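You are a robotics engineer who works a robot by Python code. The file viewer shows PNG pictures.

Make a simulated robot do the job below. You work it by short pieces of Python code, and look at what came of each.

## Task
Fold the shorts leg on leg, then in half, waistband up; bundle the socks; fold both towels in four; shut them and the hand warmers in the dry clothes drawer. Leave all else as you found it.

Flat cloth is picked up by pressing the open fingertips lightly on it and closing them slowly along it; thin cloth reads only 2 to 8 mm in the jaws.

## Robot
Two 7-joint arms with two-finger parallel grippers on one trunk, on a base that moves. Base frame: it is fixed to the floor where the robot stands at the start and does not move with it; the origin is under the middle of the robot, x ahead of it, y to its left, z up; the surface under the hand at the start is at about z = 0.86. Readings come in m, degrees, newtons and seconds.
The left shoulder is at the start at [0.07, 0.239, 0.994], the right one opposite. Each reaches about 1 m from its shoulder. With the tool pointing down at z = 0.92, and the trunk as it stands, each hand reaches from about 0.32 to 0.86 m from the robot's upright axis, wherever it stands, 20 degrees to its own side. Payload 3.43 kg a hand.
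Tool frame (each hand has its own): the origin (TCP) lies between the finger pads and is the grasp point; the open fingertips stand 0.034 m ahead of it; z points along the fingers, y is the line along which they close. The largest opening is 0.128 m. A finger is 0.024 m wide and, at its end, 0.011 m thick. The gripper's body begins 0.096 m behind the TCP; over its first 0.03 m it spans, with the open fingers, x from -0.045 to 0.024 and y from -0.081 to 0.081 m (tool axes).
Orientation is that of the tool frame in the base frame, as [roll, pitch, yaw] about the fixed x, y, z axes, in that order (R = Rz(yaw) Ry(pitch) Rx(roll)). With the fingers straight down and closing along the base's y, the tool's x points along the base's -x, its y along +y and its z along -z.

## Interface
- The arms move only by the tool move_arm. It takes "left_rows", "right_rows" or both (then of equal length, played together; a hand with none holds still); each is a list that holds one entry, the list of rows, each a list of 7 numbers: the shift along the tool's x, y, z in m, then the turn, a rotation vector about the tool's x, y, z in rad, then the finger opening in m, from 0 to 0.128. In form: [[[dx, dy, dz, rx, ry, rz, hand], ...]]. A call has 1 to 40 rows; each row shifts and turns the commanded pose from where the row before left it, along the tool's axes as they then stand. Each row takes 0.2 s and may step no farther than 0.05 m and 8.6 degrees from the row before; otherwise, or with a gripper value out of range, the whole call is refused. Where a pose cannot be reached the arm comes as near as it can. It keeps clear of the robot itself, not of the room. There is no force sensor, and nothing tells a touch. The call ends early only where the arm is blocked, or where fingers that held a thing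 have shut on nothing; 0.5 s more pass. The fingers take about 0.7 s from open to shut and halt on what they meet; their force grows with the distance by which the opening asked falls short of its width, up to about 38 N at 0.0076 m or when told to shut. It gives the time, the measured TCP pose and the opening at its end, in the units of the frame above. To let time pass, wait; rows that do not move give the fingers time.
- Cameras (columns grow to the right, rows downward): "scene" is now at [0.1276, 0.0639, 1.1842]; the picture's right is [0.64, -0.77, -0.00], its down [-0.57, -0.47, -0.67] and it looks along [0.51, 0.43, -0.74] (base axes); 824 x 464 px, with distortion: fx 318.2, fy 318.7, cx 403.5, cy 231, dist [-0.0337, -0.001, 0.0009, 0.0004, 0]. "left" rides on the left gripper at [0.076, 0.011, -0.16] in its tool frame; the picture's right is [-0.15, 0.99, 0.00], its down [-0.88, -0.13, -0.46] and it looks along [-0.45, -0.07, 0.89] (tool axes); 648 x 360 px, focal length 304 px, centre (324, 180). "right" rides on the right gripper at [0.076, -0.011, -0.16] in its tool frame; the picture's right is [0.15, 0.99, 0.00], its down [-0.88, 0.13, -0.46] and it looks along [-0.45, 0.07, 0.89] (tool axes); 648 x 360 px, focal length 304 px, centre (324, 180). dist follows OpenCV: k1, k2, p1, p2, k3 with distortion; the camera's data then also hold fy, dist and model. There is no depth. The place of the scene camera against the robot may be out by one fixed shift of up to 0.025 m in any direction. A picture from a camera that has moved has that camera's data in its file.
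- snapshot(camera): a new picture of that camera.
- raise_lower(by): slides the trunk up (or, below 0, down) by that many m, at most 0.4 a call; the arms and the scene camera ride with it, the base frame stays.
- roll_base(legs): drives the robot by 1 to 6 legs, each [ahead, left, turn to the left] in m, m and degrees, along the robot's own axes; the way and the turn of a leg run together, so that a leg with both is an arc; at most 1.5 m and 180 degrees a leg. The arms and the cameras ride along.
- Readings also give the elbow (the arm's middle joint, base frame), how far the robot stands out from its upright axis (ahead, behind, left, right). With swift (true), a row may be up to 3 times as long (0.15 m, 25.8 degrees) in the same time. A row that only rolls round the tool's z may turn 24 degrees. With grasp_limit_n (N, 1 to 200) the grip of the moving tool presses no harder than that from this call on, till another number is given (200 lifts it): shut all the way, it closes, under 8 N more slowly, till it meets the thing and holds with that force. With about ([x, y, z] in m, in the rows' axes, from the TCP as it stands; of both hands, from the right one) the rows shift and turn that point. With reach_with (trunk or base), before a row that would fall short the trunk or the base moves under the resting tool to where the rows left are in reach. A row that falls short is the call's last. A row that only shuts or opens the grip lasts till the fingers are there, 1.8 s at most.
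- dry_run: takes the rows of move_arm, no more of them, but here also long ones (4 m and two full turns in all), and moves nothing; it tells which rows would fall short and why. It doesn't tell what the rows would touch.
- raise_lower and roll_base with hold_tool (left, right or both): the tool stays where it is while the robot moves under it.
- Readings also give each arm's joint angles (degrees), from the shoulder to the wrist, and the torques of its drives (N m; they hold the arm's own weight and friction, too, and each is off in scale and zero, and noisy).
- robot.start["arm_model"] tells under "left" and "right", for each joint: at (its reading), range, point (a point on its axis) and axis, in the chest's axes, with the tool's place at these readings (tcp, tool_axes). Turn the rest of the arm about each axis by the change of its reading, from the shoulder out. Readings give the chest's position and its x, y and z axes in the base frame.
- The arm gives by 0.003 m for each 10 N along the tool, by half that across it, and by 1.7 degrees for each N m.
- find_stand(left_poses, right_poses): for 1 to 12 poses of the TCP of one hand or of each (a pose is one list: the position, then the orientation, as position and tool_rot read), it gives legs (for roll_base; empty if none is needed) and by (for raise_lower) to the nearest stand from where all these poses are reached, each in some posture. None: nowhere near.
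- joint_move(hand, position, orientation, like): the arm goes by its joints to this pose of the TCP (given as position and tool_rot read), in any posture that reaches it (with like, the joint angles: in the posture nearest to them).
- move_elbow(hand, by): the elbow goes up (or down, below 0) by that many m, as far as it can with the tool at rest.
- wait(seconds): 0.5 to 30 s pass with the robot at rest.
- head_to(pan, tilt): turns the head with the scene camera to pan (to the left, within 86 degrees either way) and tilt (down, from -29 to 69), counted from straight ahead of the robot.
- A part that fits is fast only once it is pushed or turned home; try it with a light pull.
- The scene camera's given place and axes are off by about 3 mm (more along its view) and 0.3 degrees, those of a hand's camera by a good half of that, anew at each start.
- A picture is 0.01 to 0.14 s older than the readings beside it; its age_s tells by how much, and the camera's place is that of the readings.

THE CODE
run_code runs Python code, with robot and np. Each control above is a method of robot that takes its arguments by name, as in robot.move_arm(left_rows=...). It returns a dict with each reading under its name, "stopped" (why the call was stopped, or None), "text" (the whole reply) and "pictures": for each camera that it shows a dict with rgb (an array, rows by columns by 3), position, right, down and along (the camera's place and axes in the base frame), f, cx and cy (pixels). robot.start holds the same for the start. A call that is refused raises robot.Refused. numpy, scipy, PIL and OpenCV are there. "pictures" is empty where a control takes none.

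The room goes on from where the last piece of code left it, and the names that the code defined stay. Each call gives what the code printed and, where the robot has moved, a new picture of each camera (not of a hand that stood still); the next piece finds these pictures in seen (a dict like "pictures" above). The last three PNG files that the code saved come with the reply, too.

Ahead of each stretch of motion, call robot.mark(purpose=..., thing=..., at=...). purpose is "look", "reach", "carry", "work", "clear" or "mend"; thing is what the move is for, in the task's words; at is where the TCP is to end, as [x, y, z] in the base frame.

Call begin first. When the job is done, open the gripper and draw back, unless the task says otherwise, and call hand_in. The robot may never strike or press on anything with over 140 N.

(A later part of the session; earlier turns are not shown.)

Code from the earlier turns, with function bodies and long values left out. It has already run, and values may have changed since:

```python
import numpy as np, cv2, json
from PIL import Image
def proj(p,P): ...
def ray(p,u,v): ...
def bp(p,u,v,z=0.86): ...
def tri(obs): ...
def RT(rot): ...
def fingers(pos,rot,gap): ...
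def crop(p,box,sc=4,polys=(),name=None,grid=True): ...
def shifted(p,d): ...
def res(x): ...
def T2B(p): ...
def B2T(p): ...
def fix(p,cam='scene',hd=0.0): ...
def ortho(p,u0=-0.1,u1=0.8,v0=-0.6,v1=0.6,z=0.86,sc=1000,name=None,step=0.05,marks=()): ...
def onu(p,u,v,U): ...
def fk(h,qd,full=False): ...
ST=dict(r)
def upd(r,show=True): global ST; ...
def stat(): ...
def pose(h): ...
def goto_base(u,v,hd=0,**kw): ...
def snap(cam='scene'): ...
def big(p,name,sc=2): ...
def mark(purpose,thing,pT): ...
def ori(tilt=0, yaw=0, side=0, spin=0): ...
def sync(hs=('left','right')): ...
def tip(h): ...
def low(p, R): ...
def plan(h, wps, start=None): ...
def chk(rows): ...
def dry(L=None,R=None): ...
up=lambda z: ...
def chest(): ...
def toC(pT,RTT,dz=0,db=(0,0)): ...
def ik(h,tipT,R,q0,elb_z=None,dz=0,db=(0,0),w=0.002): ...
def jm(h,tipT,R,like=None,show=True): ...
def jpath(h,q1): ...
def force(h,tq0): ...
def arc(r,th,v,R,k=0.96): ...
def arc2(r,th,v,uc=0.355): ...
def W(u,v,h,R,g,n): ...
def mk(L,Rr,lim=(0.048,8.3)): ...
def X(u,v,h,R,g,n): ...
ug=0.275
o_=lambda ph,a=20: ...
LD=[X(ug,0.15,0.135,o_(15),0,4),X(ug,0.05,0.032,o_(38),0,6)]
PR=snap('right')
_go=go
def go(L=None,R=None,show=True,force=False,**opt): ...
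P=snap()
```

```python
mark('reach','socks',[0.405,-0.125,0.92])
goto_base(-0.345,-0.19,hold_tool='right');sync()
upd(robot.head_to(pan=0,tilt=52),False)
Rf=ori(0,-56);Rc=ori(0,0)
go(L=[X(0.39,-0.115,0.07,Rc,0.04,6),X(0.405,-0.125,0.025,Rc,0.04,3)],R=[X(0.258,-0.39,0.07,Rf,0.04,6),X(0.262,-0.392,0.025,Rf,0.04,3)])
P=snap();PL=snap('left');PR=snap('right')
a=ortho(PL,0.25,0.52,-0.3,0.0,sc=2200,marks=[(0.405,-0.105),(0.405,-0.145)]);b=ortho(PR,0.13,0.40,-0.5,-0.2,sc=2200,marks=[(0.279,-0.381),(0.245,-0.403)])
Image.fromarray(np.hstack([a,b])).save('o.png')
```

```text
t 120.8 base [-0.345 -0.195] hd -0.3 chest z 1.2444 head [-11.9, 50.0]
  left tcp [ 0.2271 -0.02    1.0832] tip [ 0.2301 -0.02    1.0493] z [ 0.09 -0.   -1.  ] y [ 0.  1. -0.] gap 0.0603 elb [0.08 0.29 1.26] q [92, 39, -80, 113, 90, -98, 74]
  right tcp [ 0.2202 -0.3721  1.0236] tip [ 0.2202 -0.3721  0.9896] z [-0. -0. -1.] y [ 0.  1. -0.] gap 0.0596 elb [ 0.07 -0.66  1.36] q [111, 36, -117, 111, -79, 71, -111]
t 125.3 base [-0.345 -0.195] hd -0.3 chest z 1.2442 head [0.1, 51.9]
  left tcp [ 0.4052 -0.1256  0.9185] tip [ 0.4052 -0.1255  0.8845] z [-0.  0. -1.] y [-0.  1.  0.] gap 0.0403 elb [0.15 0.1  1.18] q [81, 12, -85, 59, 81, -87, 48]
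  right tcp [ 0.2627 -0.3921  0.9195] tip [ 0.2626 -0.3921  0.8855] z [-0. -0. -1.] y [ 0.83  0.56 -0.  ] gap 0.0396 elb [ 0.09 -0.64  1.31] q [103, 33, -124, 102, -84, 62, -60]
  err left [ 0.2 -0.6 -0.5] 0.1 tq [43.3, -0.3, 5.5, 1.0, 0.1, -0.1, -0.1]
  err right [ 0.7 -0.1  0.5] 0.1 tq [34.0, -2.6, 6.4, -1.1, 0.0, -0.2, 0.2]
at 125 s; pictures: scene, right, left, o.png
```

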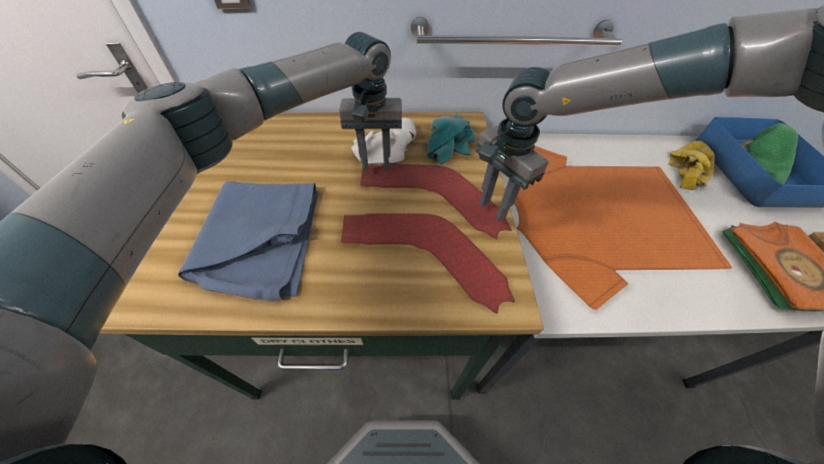

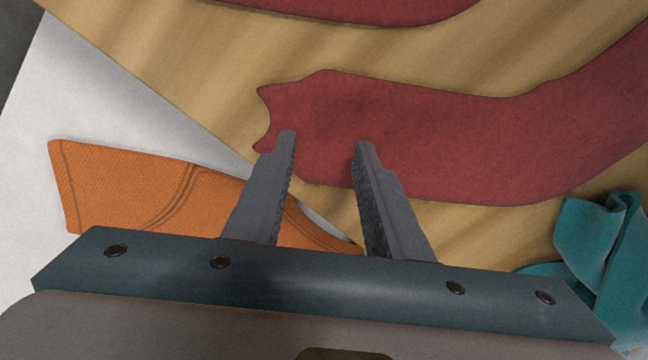

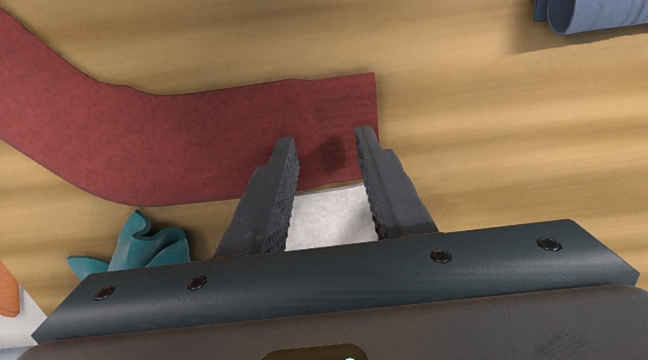

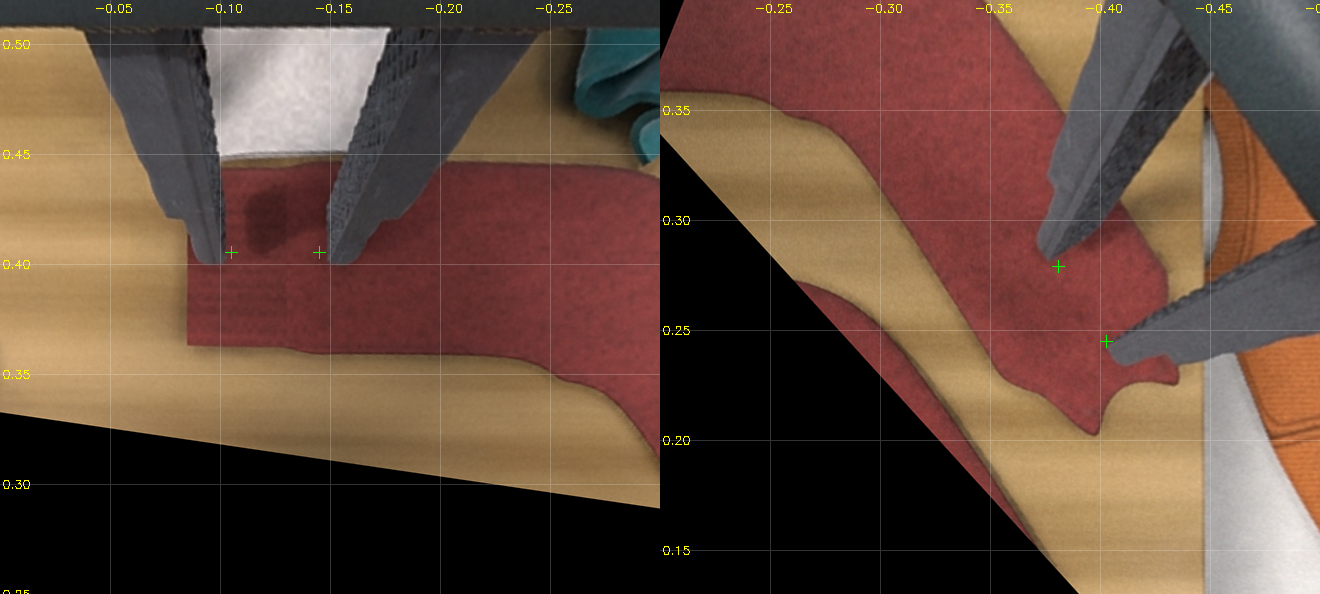

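```python
fd=np.array([0.83,0.556])
cL=np.array([0.403,-0.12]);cR=np.array([0.262,-0.390])
def Y(p,h,R,g,n): return X(p[0],p[1],h,R,g,n)
mark('reach','socks',[*cL,0.894])
cL2=cL+[0,-0.015];cR2=cR+0.015*fd
go(L=[Y(cL,0.007,Rc,0.04,2),Y(cL,0.0,Rc,0.04,2),Y(cL2,0.0,Rc,0.014,5),Y(cL2,0.0,Rc,0,1)],R=[Y(cR,0.007,Rf,0.04,2),Y(cR,-0.0005,Rf,0.04,2),Y(cR2,-0.0005,Rf,0.014,5),Y(cR2,-0.0005,Rf,0,1)])
dS=np.array([-0.171,0.029])
if min(ST['left_finger_gap'],ST['right_finger_gap'])>0.0015:
    mark('carry','socks',[*(cL2+dS),0.91])
    go(L=[Y(cL2+0.1*dS,0.035,Rc,0,3),Y(cL2+0.6*dS,0.05,Rc,0,5),Y(cL2+dS,0.03,Rc,0,5)],R=[Y(cR2+0.1*dS,0.035,Rf,0,3),Y(cR2+0.6*dS,0.05,Rf,0,5),Y(cR2+dS,0.03,Rf,0,5)])
P=snap();ortho(P,-0.02,0.5,-0.5,0.05,sc=1800,name='o.png');
```

```text
t 132.6 base [-0.345 -0.195] hd -0.3 chest z 1.2446 head [0.1, 51.9]
  left tcp [ 0.4033 -0.1351  0.8965] tip [ 0.4033 -0.1351  0.8625] z [-0.  0. -1.] y [-0.01  1.    0.  ] gap 0.0053 elb [0.15 0.09 1.17] q [79, 10, -87, 57, 80, -85, 48]
  right tcp [ 0.2747 -0.3809  0.896 ] tip [ 0.2747 -0.3808  0.862 ] z [-0.  0. -1.] y [ 0.83  0.56 -0.  ] gap 0.0032 elb [ 0.1  -0.63  1.29] q [100, 31, -123, 98, -84, 61, -61]
  err left [ 0.3 -0.1  2.5] 0.3 tq [39.3, -1.0, 4.7, 0.9, 0.2, 0.5, -0.1]
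  err right [0.3 0.8 2.5] 0.1 tq [30.9, -0.8, 5.4, -1.5, 0.0, -0.1, 0.0]
t 136.6 base [-0.345 -0.195] hd -0.3 chest z 1.2445 head [0.1, 51.9]
  left tcp [ 0.2325 -0.1077  0.9236] tip [ 0.2325 -0.1077  0.8896] z [-0.  0. -1.] y [-0.01  1.    0.  ] gap 0.0053 elb [0.12 0.21 1.17] q [79, 27, -88, 104, 80, -90, 77]
  right tcp [ 0.1034 -0.3519  0.9246] tip [ 0.1033 -0.3519  0.8906] z [-0.  0. -1.] y [ 0.83  0.56 -0.  ] gap 0.0032 elb [ 0.09 -0.65  1.33] q [106, 33, -126, 130, -97, 61, -30]
  err left [ 0.5 -1.7 -0.4] 0.3 tq [35.9, -0.1, 7.0, 1.0, 0.1, -0.2, -0.1]
  err right [-0.   0.8  0.6] 0.2 tq [28.2, -2.3, 5.7, 0.7, 0.2, -0.1, 0.2]
at 137 s; pictures: scene, right, left, o.png
```

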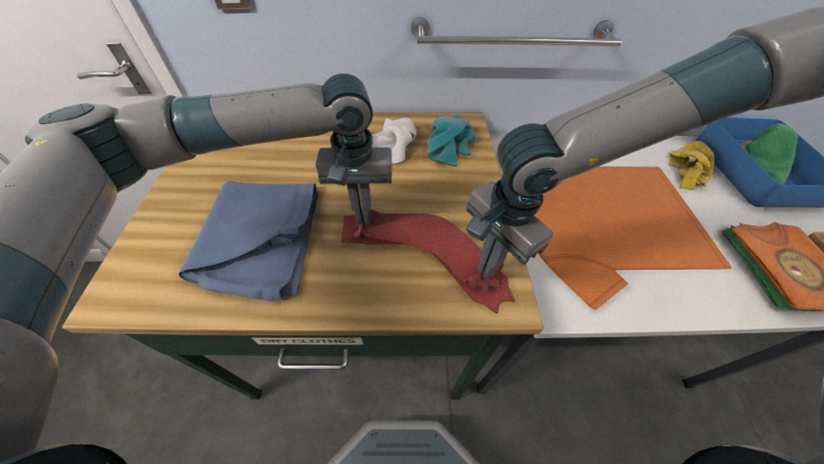

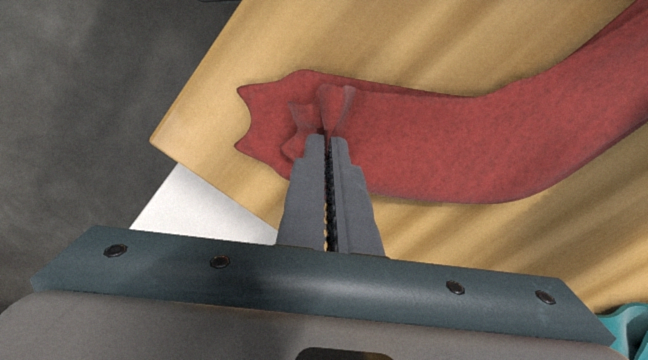

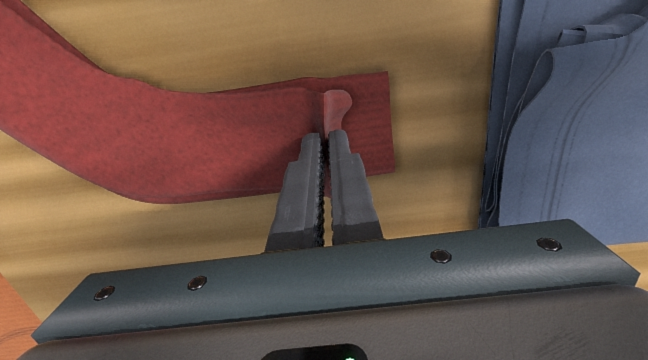

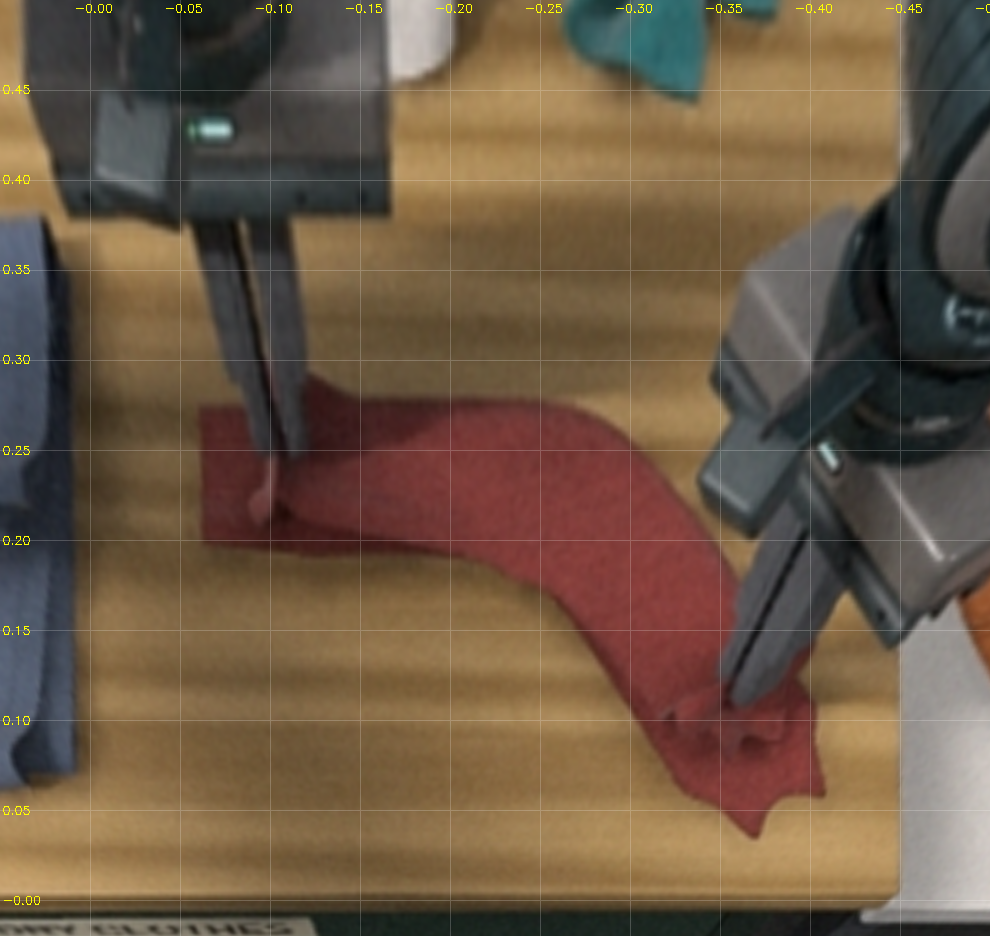

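```python
pL=cL2+dS;pR=cR2+dS
mark('carry','socks',[*pL,0.90])
go(L=[Y(pL+[0,0.010],0.028,Rc,0,2),Y(pL,0.006,Rc,0,3),Y(pL+[0,0.016],0.005,Rc,0.042,4),Y(pL+[0,0.018],0.04,Rc,0.042,2),Y(pL+[-0.02,0.12],0.13,Rc,0.06,5)],
   R=[Y(pR-0.010*fd,0.028,Rf,0,2),Y(pR,0.006,Rf,0,3),Y(pR-0.016*fd,0.005,Rf,0.042,4),Y(pR-0.018*fd,0.03,Rf,0.05,2),Y(pR-0.018*fd,0.03,Rf,0.05,5)])
P=snap();ortho(P,-0.02,0.5,-0.5,0.05,sc=1800,name='o.png');
```

```text
t 140.5 base [-0.345 -0.195] hd -0.3 chest z 1.2438 head [0.1, 51.9]
  left tcp [0.2118 0.0126 1.0241] tip [0.212  0.0126 0.9901] z [ 0. -0. -1.] y [ 0.  1. -0.] gap 0.0605 elb [0.06 0.32 1.23] q [86, 44, -82, 114, 89, -96, 70]
  right tcp [ 0.0891 -0.3621  0.9241] tip [ 0.089  -0.3621  0.8901] z [-0.  0. -1.] y [ 0.83  0.56 -0.  ] gap 0.0497 elb [ 0.08 -0.66  1.32] q [105, 36, -125, 133, -99, 63, -28]
  err left [-0.2 -1.4  0.1] 0.2 tq [32.6, 0.0, 6.5, 0.3, 0.1, -0.2, -0.0]
  err right [0.6 0.6 0.1] 0.2 tq [27.8, -1.7, 5.2, 0.2, -0.0, -0.0, 0.2]
at 140 s; pictures: scene, right, left, o.png
```

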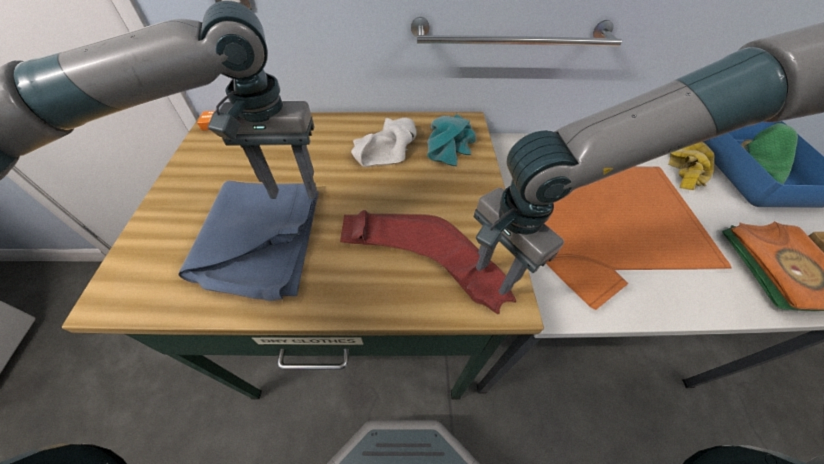

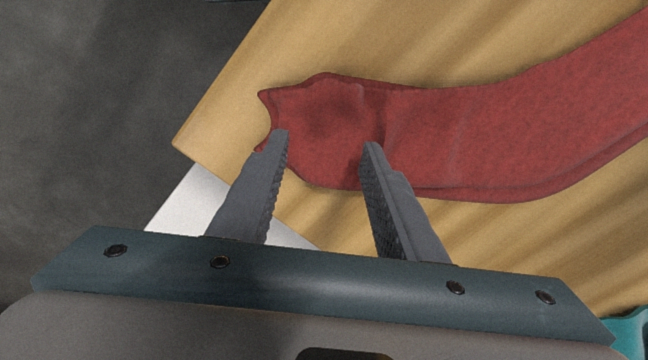

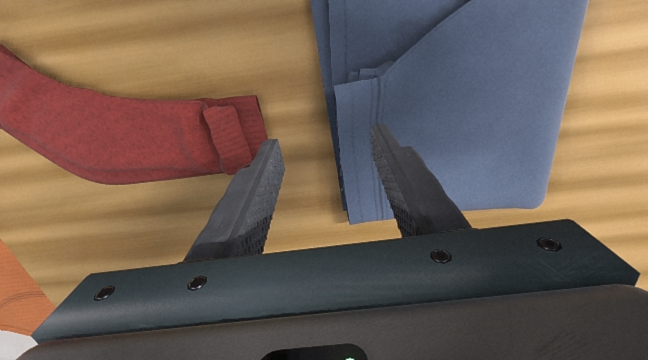

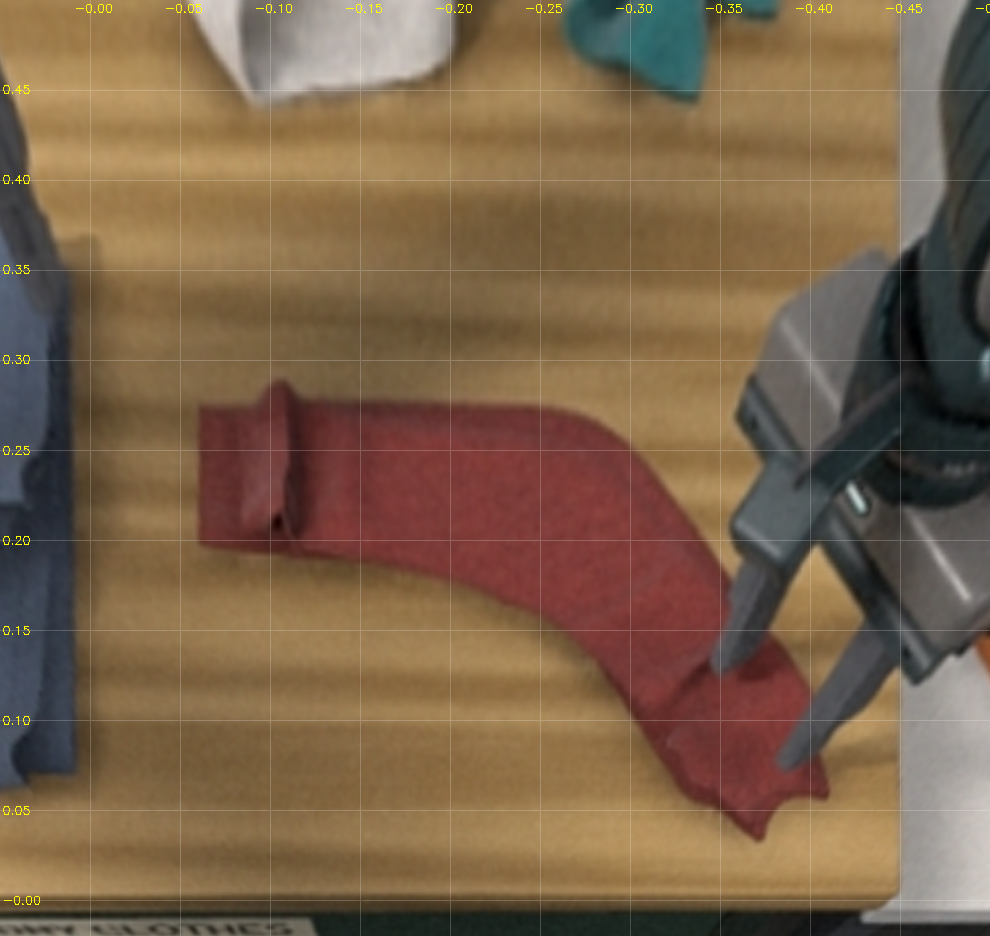

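```python
t0=np.array([0.083,-0.366]);t1=t0+0.019*fd
mark('reach','socks',[*t0,0.895])
go(R=[Y(t0,0.01,Rf,0.05,2),Y(t0,0.0005,Rf,0.05,2),Y(t1,0.0005,Rf,0.016,5),Y(t1,0.0005,Rf,0,1)])
def of(s,yaw=-56): return ori(0,yaw,-s)
print(of(30)[:,2])
Rw=[Y(t1+0.015*fd,0.035,of(5),0,3),Y(t1+0.06*fd,0.062,of(15),0,3),Y(t1+0.105*fd,0.045,of(25),0,3),Y(t1+0.118*fd,0.025,of(28),0,2)]
if ST['right_finger_gap']>0.004:
    mark('work','socks',Rw[-1][0]+up(0.03))
    go(R=Rw)
P=snap();ortho(P,-0.02,0.5,-0.5,0.05,sc=1800,name='o.png');
```

```text
t 147.5 base [-0.345 -0.195] hd -0.3 chest z 1.2451 head [0.1, 51.9]
  left tcp [0.2116 0.0129 1.0243] tip [0.2118 0.0129 0.9903] z [ 0. -0. -1.] y [ 0.  1. -0.] gap 0.0605 elb [0.06 0.32 1.23] q [86, 43, -82, 114, 89, -96, 70]
  right tcp [ 0.0984 -0.3546  0.8976] tip [ 0.0986 -0.3546  0.8636] z [ 0.  0. -1.] y [0.83 0.56 0.  ] gap 0.0076 elb [ 0.09 -0.65  1.3 ] q [102, 34, -126, 130, -102, 62, -28]
  err right [-0.3  0.8  3.1] 0.2 tq [25.6, -2.2, 4.3, -0.4, -0.2, -0.6, 0.2]
[-0.41451879 -0.27959645 -0.8660254 ]
t 150.8 base [-0.345 -0.195] hd -0.3 chest z 1.2442 head [0.1, 51.9]
  left tcp [0.2121 0.0138 1.0239] tip [0.2122 0.0137 0.9899] z [ 0. -0. -1.] y [ 0.  1. -0.] gap 0.0605 elb [0.06 0.32 1.23] q [86, 44, -82, 114, 89, -96, 70]
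  right tcp [ 0.2105 -0.28    0.9151] tip [ 0.1973 -0.2889  0.885 ] z [-0.39 -0.26 -0.88] y [ 0.73  0.49 -0.47] gap 0.0076 elb [ 0.15 -0.48  1.28] q [97, 11, -120, 83, -64, 86, -61]
  err right [0.5 0.9 0.1] 0.2 tq [36.3, 0.2, 6.3, -1.8, 0.4, 0.3, 0.2]
at 151 s; pictures: scene, right, o.png
```

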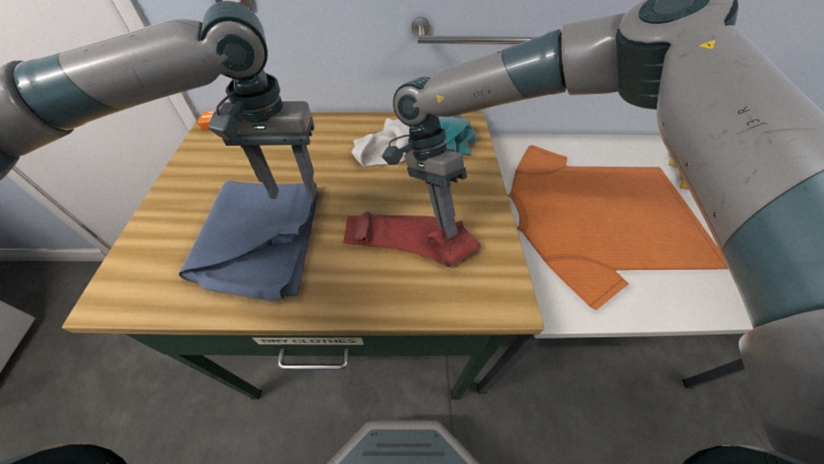

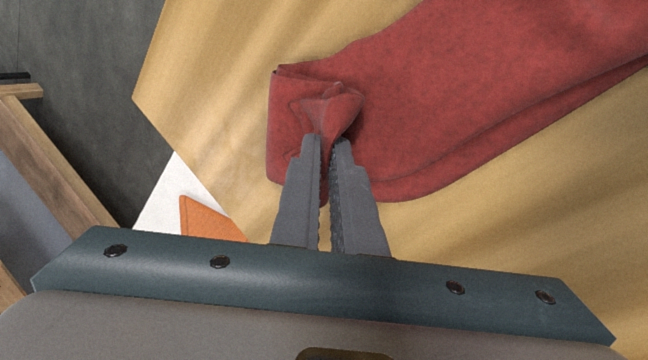

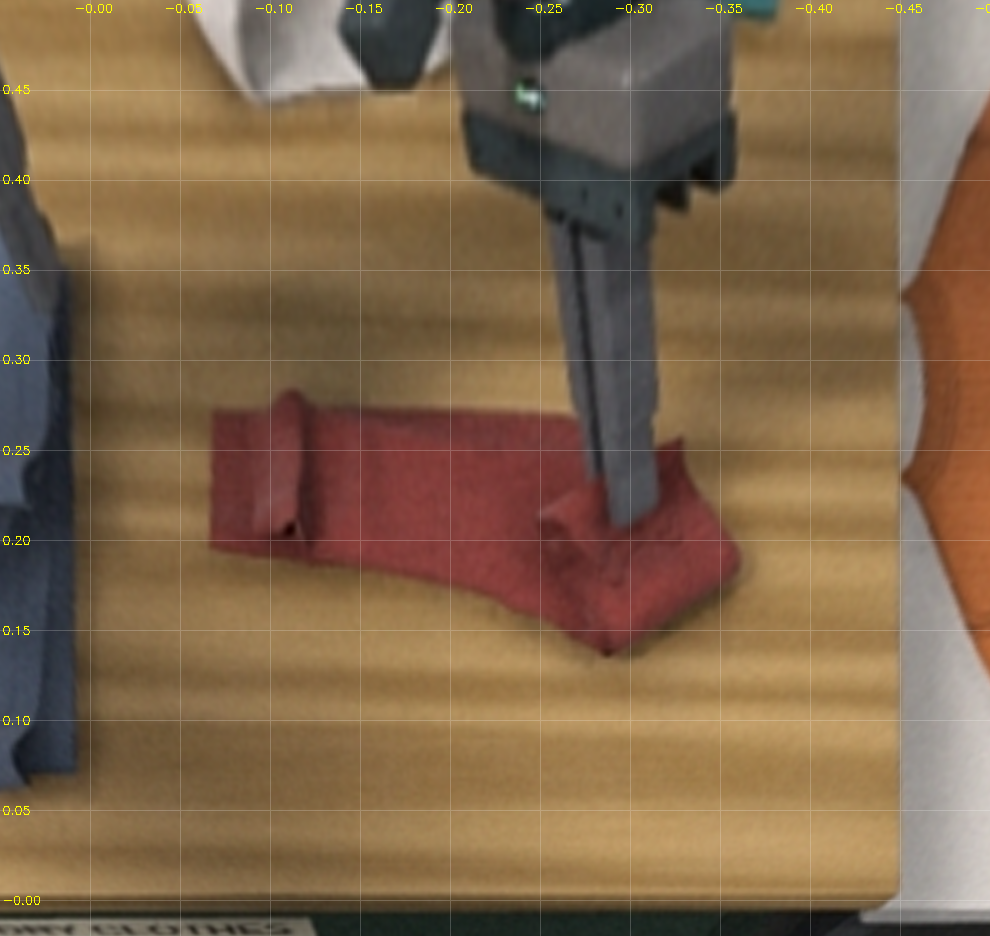

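```python
e=t1+0.118*fd
mark('clear','socks',[0.17,-0.32,0.97])
go(R=[Y(e,0.018,of(28),0,1),Y(e,0.019,of(28),0.025,2),Y(e+0.012*fd,0.06,of(18),0.03,3),X(0.175,-0.315,0.075,of(0,-48),0.06,4)])
P=snap();ortho(P,0.05,0.35,-0.45,0.0,sc=2500,name='o.png');PR=snap('right');crop(PR,(150,0,550,250),3,name='a.png');
```

```text
t 153.3 base [-0.345 -0.195] hd -0.3 chest z 1.2445 head [0.1, 51.9]
  left tcp [0.2122 0.0132 1.024 ] tip [0.2123 0.0131 0.99  ] z [ 0. -0. -1.] y [ 0.  1. -0.] gap 0.0605 elb [0.06 0.32 1.23] q [86, 43, -82, 114, 89, -96, 70]
  right tcp [ 0.176  -0.3147  0.9697] tip [ 0.176  -0.3146  0.9357] z [-0.  0. -1.] y [0.74 0.67 0.  ] gap 0.0605 elb [ 0.1  -0.62  1.35] q [108, 29, -119, 117, -85, 65, -49]
  err right [1.  0.3 0.7] 0.1 tq [31.0, -2.1, 6.1, -0.5, 0.0, -0.2, 0.1]
at 153 s; pictures: scene, right, o.png, a.png
```

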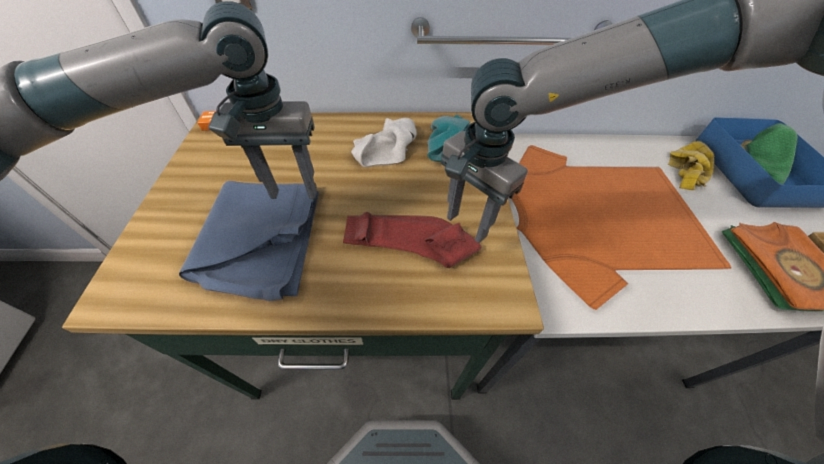

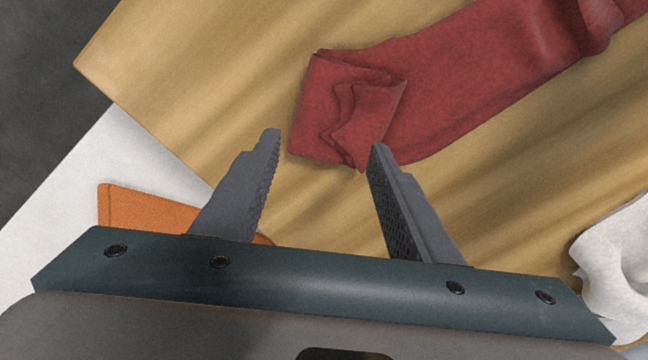

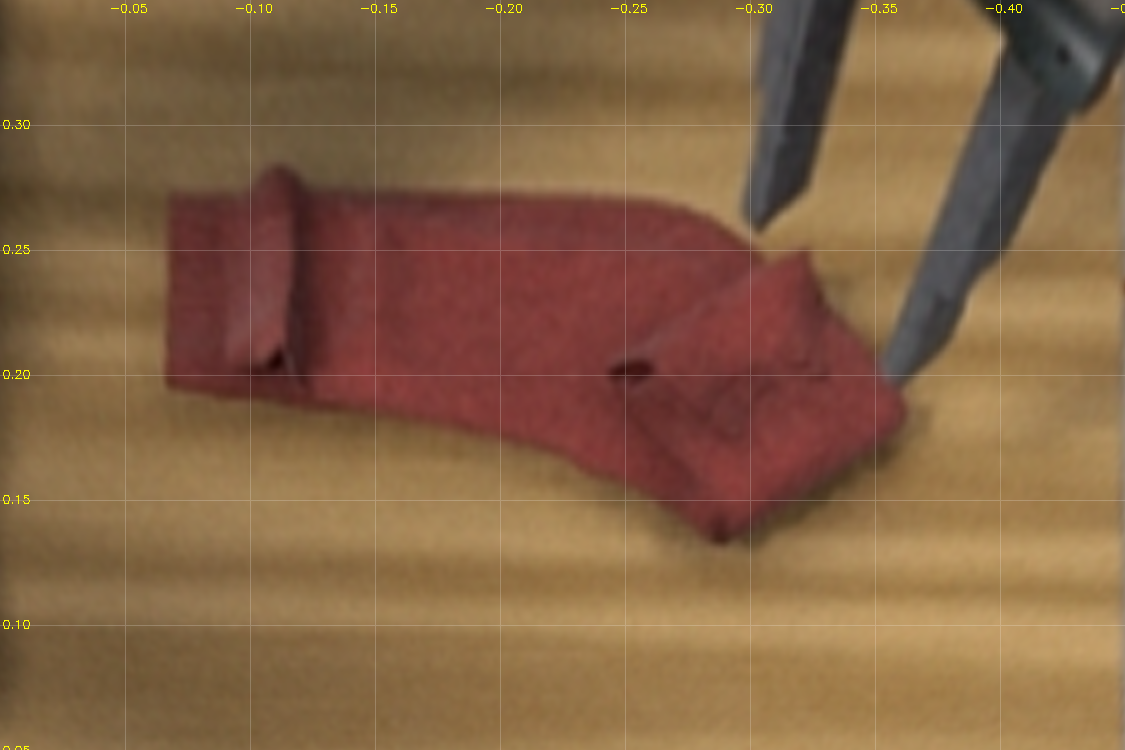

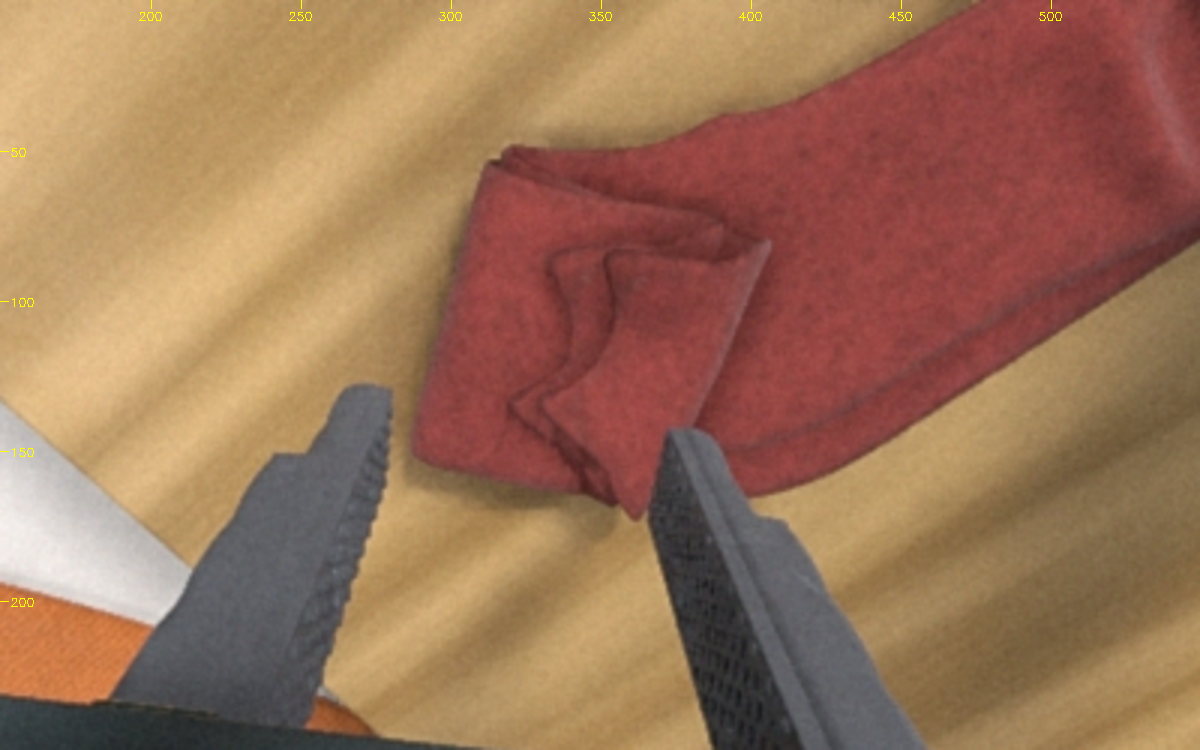

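```python
PR=snap('right')
c=[B2T(bp(PR,a,b,0.868))[:2] for a,b in[(313,54),(287,151),(407,80),(363,173)]];print(np.round(c,3))
rear=(c[0]+c[1])/2;d2=np.array([c[0][1]-c[1][1],c[1][0]-c[0][0]]);d2*=np.sign(d2@fd)/np.linalg.norm(d2);yw=-np.degrees(np.arctan2(d2[0],d2[1]));print(rear,d2,yw)
g0=rear+0.012*d2;g1=rear+0.028*d2
mark('reach','socks',[*g0,0.897])
go(R=[Y(g0,0.03,of(-7,yw),0.05,3),Y(g0,0.004,of(-7,yw),0.05,3),Y(g1,0.003,of(-7,yw),0.018,5),Y(g1,0.003,of(-7,yw),0,1)])
Rw=[Y(g1+0.008*d2,0.04,of(8,yw+8),0,3),X(0.215,-0.255,0.065,of(25,-25),0,4),X(0.228,-0.205,0.05,of(40,-5),0,4),X(0.23,-0.182,0.03,of(48,0),0,3)]
if ST['right_finger_gap']>0.006:
    mark('work','socks',Rw[-1][0]+up(0.03))
    go(R=Rw,L=[X(0.2,0.2,0.17,Rc,0.05,8)])
P=snap();ortho(P,0.05,0.35,-0.45,0.0,sc=2500,name='o.png')
```

```text
[[ 0.127 -0.286]
 [ 0.175 -0.359]
 [ 0.191 -0.239]
 [ 0.237 -0.318]]
[ 0.15062255 -0.32247973] [0.83372951 0.55217307] -56.483777326211396
t 160.6 base [-0.345 -0.195] hd -0.3 chest z 1.2426 head [0.1, 51.9]
  left tcp [0.2115 0.013  1.0245] tip [0.2116 0.0129 0.9905] z [ 0. -0. -1.] y [ 0.  1. -0.] gap 0.0605 elb [0.06 0.32 1.23] q [86, 43, -82, 113, 90, -96, 70]
  right tcp [ 0.1706 -0.3091  0.9015] tip [ 0.1743 -0.3069  0.8678] z [ 0.11  0.06 -0.99] y [0.83 0.54 0.13] gap 0.0085 elb [ 0.11 -0.62  1.3 ] q [101, 29, -123, 121, -103, 58, -30]
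  err right [0.1 0.2 4.8] 0.5 tq [24.5, -2.2, 4.9, -0.5, -0.3, -0.5, 0.2]
t 164.8 base [-0.345 -0.195] hd -0.3 chest z 1.2411 head [0.1, 51.9]
  left tcp [0.1998 0.1993 1.0636] tip [0.1999 0.1993 1.0296] z [ 0.  0. -1.] y [-0.01  1.   -0.  ] gap 0.0495 elb [-0.05  0.42  1.25] q [89, 64, -79, 111, 93, -99, 48]
  right tcp [ 0.2302 -0.156   0.9128] tip [ 0.2302 -0.1812  0.89  ] z [-0.   -0.74 -0.67] y [-0.    0.67 -0.74] gap 0.0074 elb [ 0.12 -0.26  1.24] q [93, -21, -128, 62, -78, 105, -104]
  err left [-0.2 -0.7 -0.4] 0.4 tq [25.4, -0.3, 6.9, 0.0, 0.0, 0.0, -0.1]
  err right [0.2 0.8 0. ] 0.1 tq [35.0, 1.0, 4.8, -2.4, 0.0, 0.7, 0.1]
at 165 s; pictures: scene, right, left, o.png
```

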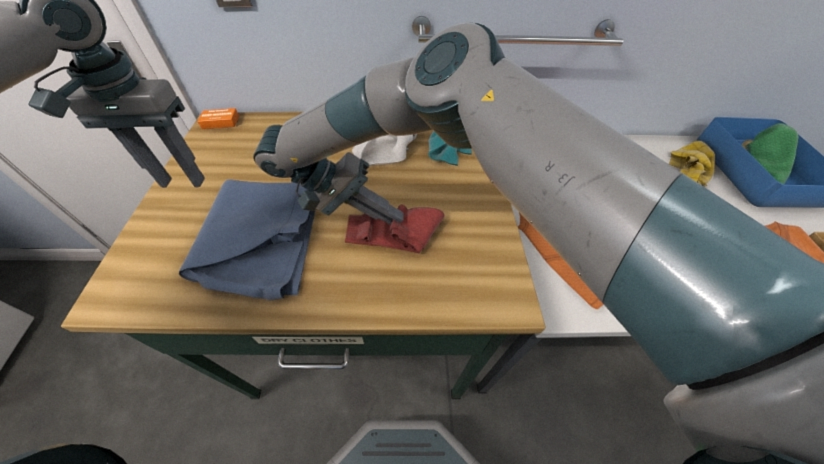

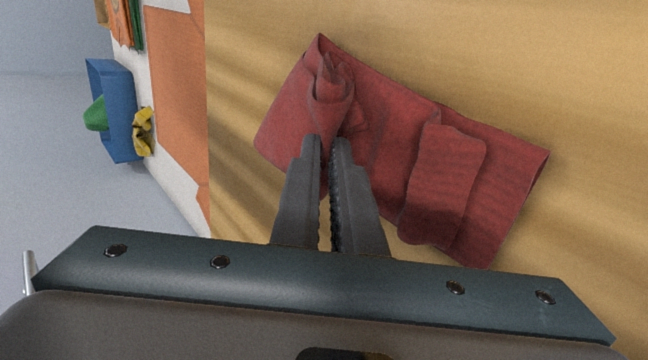

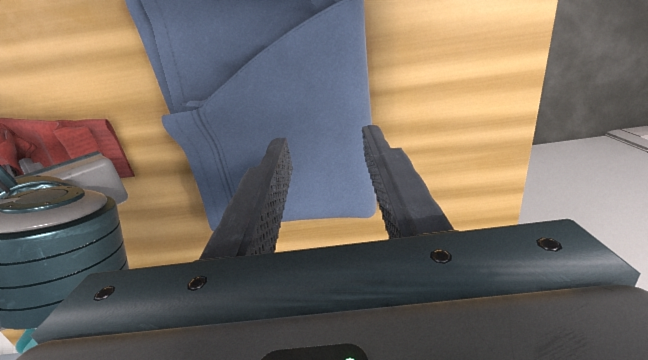

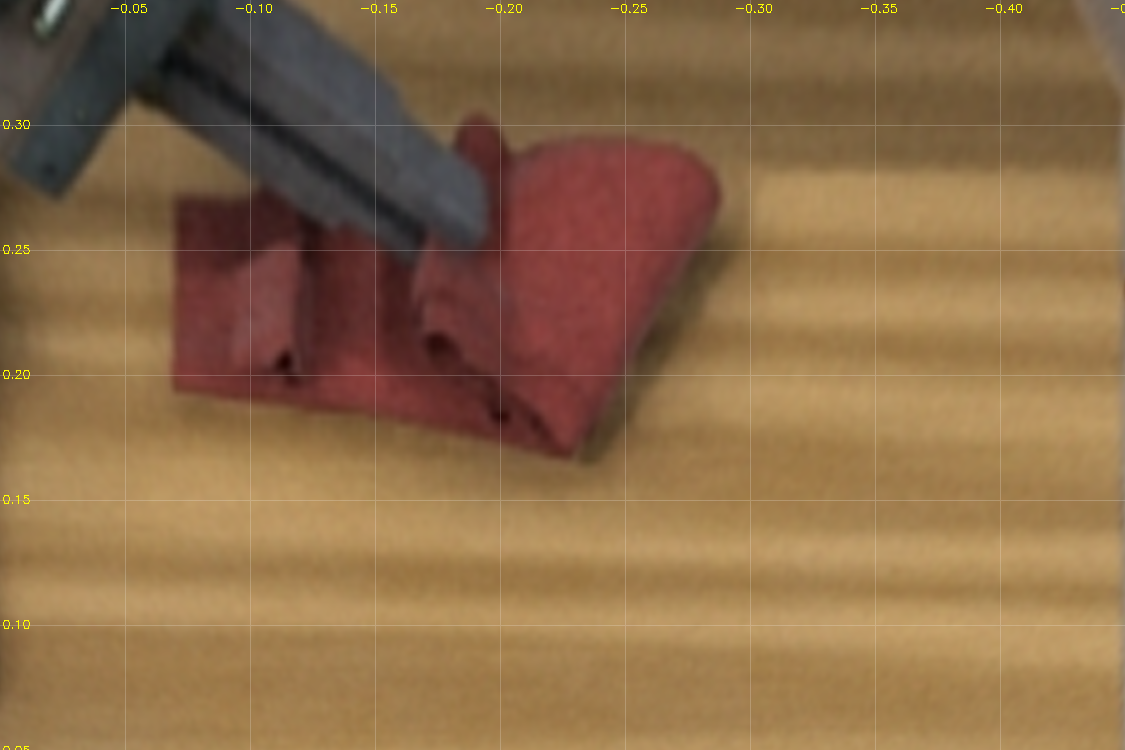

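```python
mark('clear','socks',[0.22,-0.15,1.0])
go(R=[X(0.228,-0.175,0.026,of(48,0),0,1),X(0.228,-0.175,0.028,of(48,0),0.022,2),X(0.228,-0.15,0.06,of(38,0),0.028,3),X(0.225,-0.115,0.09,of(0,0),0.06,6)])
P=snap();ortho(P,0.05,0.35,-0.45,0.0,sc=2500,name='o.png');PR=snap('right');crop(PR,(100,0,500,250),3,name='a.png');
```

```text
t 168.6 base [-0.345 -0.195] hd -0.3 chest z 1.2442 head [0.1, 51.9]
  left tcp [0.2    0.1989 1.0638] tip [0.2001 0.1989 1.0298] z [ 0.  0. -1.] y [-0.01  1.   -0.  ] gap 0.0495 elb [-0.06  0.42  1.25] q [89, 64, -79, 111, 93, -99, 48]
  right tcp [ 0.2248 -0.1151  0.9835] tip [ 0.2248 -0.1152  0.9495] z [ 0. -0. -1.] y [-0.  1. -0.] gap 0.0596 elb [ 0.15 -0.44  1.31] q [100, 5, -107, 91, -80, 74, -96]
  err right [-0.2 -0.1 -0.5] 0.2 tq [35.9, 1.7, 7.5, -0.5, 0.2, -0.0, 0.1]
at 169 s; pictures: scene, right, o.png, a.png
```

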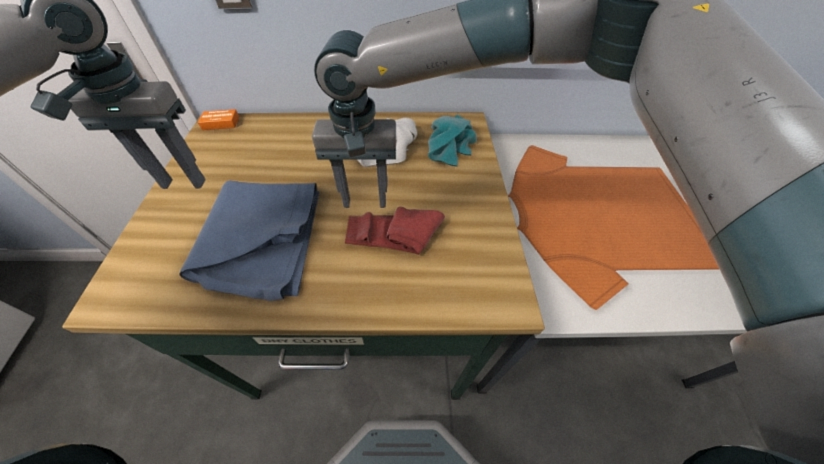

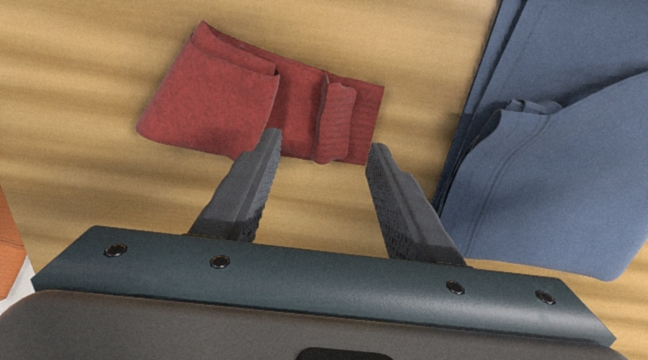

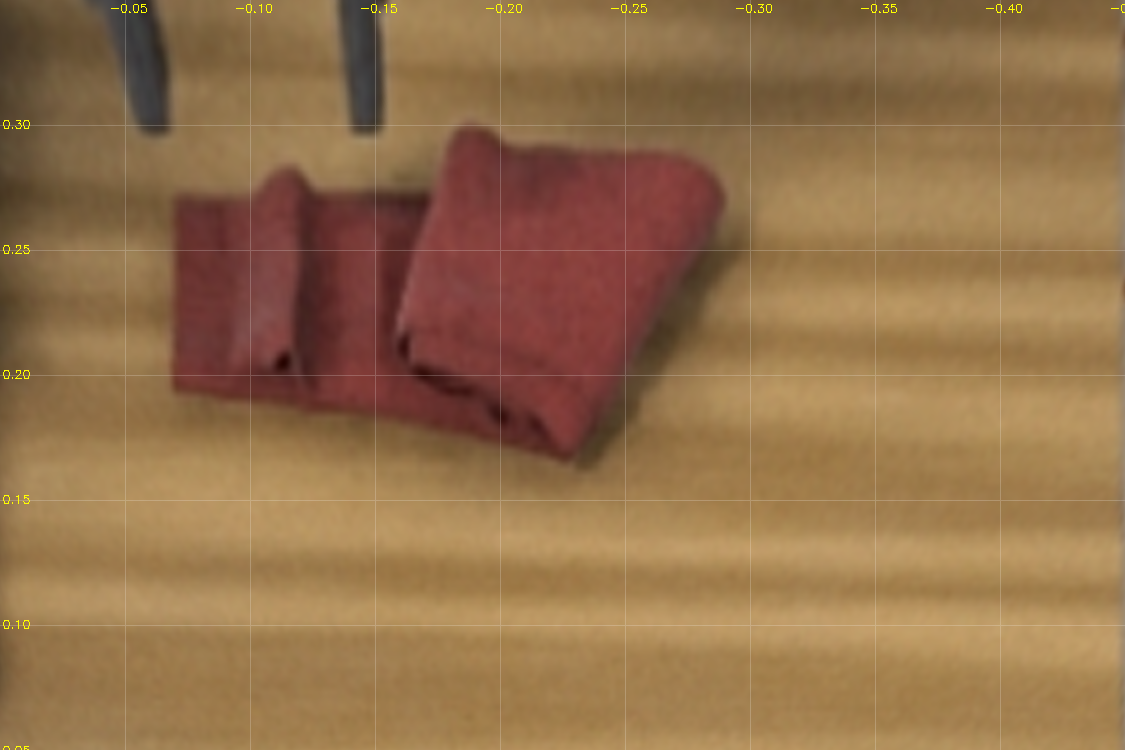

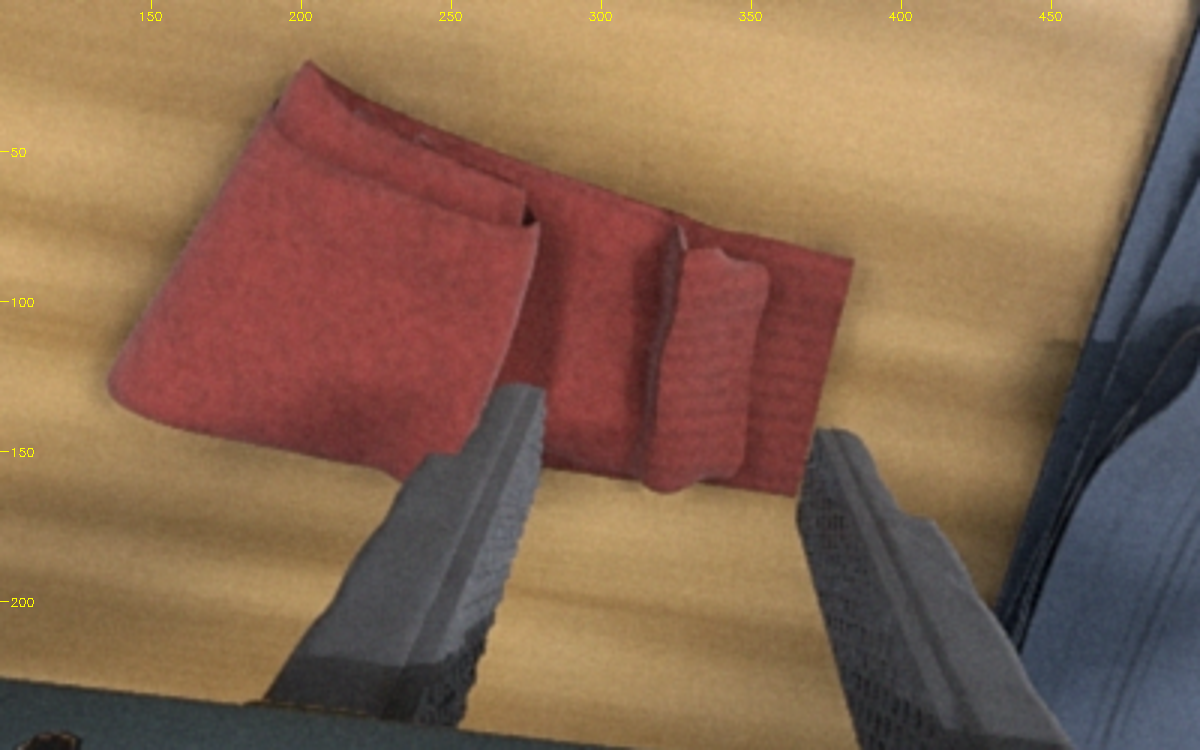

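```python
c=[B2T(bp(PR,a,b,0.872))[:2] for a,b in[(203,22),(136,125),(279,74),(255,150)]];print(np.round(c,3))
rear=(c[0]+c[1])/2;d2=np.array([c[0][1]-c[1][1],c[1][0]-c[0][0]]);d2*=np.sign(d2[1])/np.linalg.norm(d2);yw=-np.degrees(np.arctan2(d2[0],d2[1]));print(rear,d2,yw)
d2=d2*np.array([1,1]);g0=rear+0.012*d2;g1=rear+0.028*d2
mark('reach','socks',[*g0,0.899])
go(R=[X(0.2,-0.56,0.16,ori(0),0.06,10),X(0.2,-0.56,0.16,ori(0),0.06,4)],L=[X(0.205,-0.12,0.13,of(-5,yw/2),0.05,10),Y(g0,0.045,of(-10,yw),0.05,4)])
go(L=[Y(g0,0.005,of(-10,yw),0.05,4),Y(g1,0.004,of(-10,yw),0.022,5),Y(g1,0.004,of(-10,yw),0,1)])
Lw=[Y(g1+0.008*d2,0.045,of(8,yw+5),0,3),X(0.228,-0.17,0.075,of(25,-10),0,4),X(0.232,-0.125,0.062,of(40,0),0,4),X(0.232,-0.10,0.04,of(50,0),0,3)]
if ST['left_finger_gap']>0.006:
    mark('work','socks',Lw[-1][0]+up(0.03))
    go(L=Lw)
P=snap();ortho(P,0.1,0.4,-0.35,0.1,sc=2500,name='o.png')
```

```text
[[ 0.161 -0.222]
 [ 0.255 -0.286]
 [ 0.191 -0.16 ]
 [ 0.264 -0.177]]
[ 0.20794319 -0.25423939] [0.56055996 0.82811384] -34.094531527446456
t 174.2 base [-0.345 -0.195] hd -0.3 chest z 1.2446 head [0.1, 51.9]
  left tcp [ 0.2122 -0.2507  0.9389] tip [ 0.2155 -0.2459  0.9054] z [ 0.1   0.14 -0.99] y [0.55 0.82 0.17] gap 0.0495 elb [0.15 0.05 1.19] q [83, 6, -92, 95, 77, -96, 56]
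  right tcp [ 0.2003 -0.5599  1.0537] tip [ 0.2003 -0.56    1.0197] z [ 0. -0. -1.] y [-0.  1. -0.] gap 0.0596 elb [-0.05 -0.79  1.32] q [112, 60, -112, 112, -81, 84, -131]
  err left [ 0.8 -1.5  0.4] 0.2 tq [35.8, -0.8, 6.8, 0.7, 0.0, -0.3, -0.1]
  err right [ 0.3  0.1 -0.3] 0.1 tq [24.5, -7.7, 6.9, -2.0, 0.1, -0.3, 0.2]
t 176.8 base [-0.345 -0.195] hd -0.3 chest z 1.2449 head [0.1, 51.9]
  left tcp [ 0.2204 -0.2396  0.9018] tip [ 0.2238 -0.2346  0.8683] z [ 0.1   0.15 -0.98] y [0.55 0.81 0.18] gap 0.0071 elb [0.15 0.06 1.17] q [81, 6, -95, 94, 74, -93, 54]
  right tcp [ 0.1995 -0.5603  1.0538] tip [ 0.1995 -0.5604  1.0198] z [ 0. -0. -1.] y [-0.  1. -0.] gap 0.0596 elb [-0.05 -0.79  1.32] q [112, 60, -112, 112, -81, 84, -131]
  err left [ 0.1 -3.6  4.3] 0.3 tq [30.4, -0.6, 4.0, 0.5, 0.2, 0.2, -0.1]
t 180.2 base [-0.345 -0.195] hd -0.3 chest z 1.2434 head [0.1, 51.9]
  left tcp [ 0.2328 -0.0751  0.9224] tip [ 0.2328 -0.1012  0.9005] z [-0.   -0.77 -0.64] y [-0.    0.64 -0.77] gap 0.0069 elb [-0.01  0.34  1.07] q [54, 48, -65, 103, 103, -56, 39]
  right tcp [ 0.1998 -0.5597  1.0537] tip [ 0.1998 -0.5598  1.0197] z [ 0. -0. -1.] y [-0.  1. -0.] gap 0.0596 elb [-0.05 -0.79  1.32] q [112, 60, -112, 112, -81, 84, -131]
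  err left [ 0.8 -1.2  0.5] 0.1 tq [29.3, 5.2, 6.6, 2.8, 0.5, 0.8, -0.0]
at 180 s; pictures: scene, right, left, o.png
```

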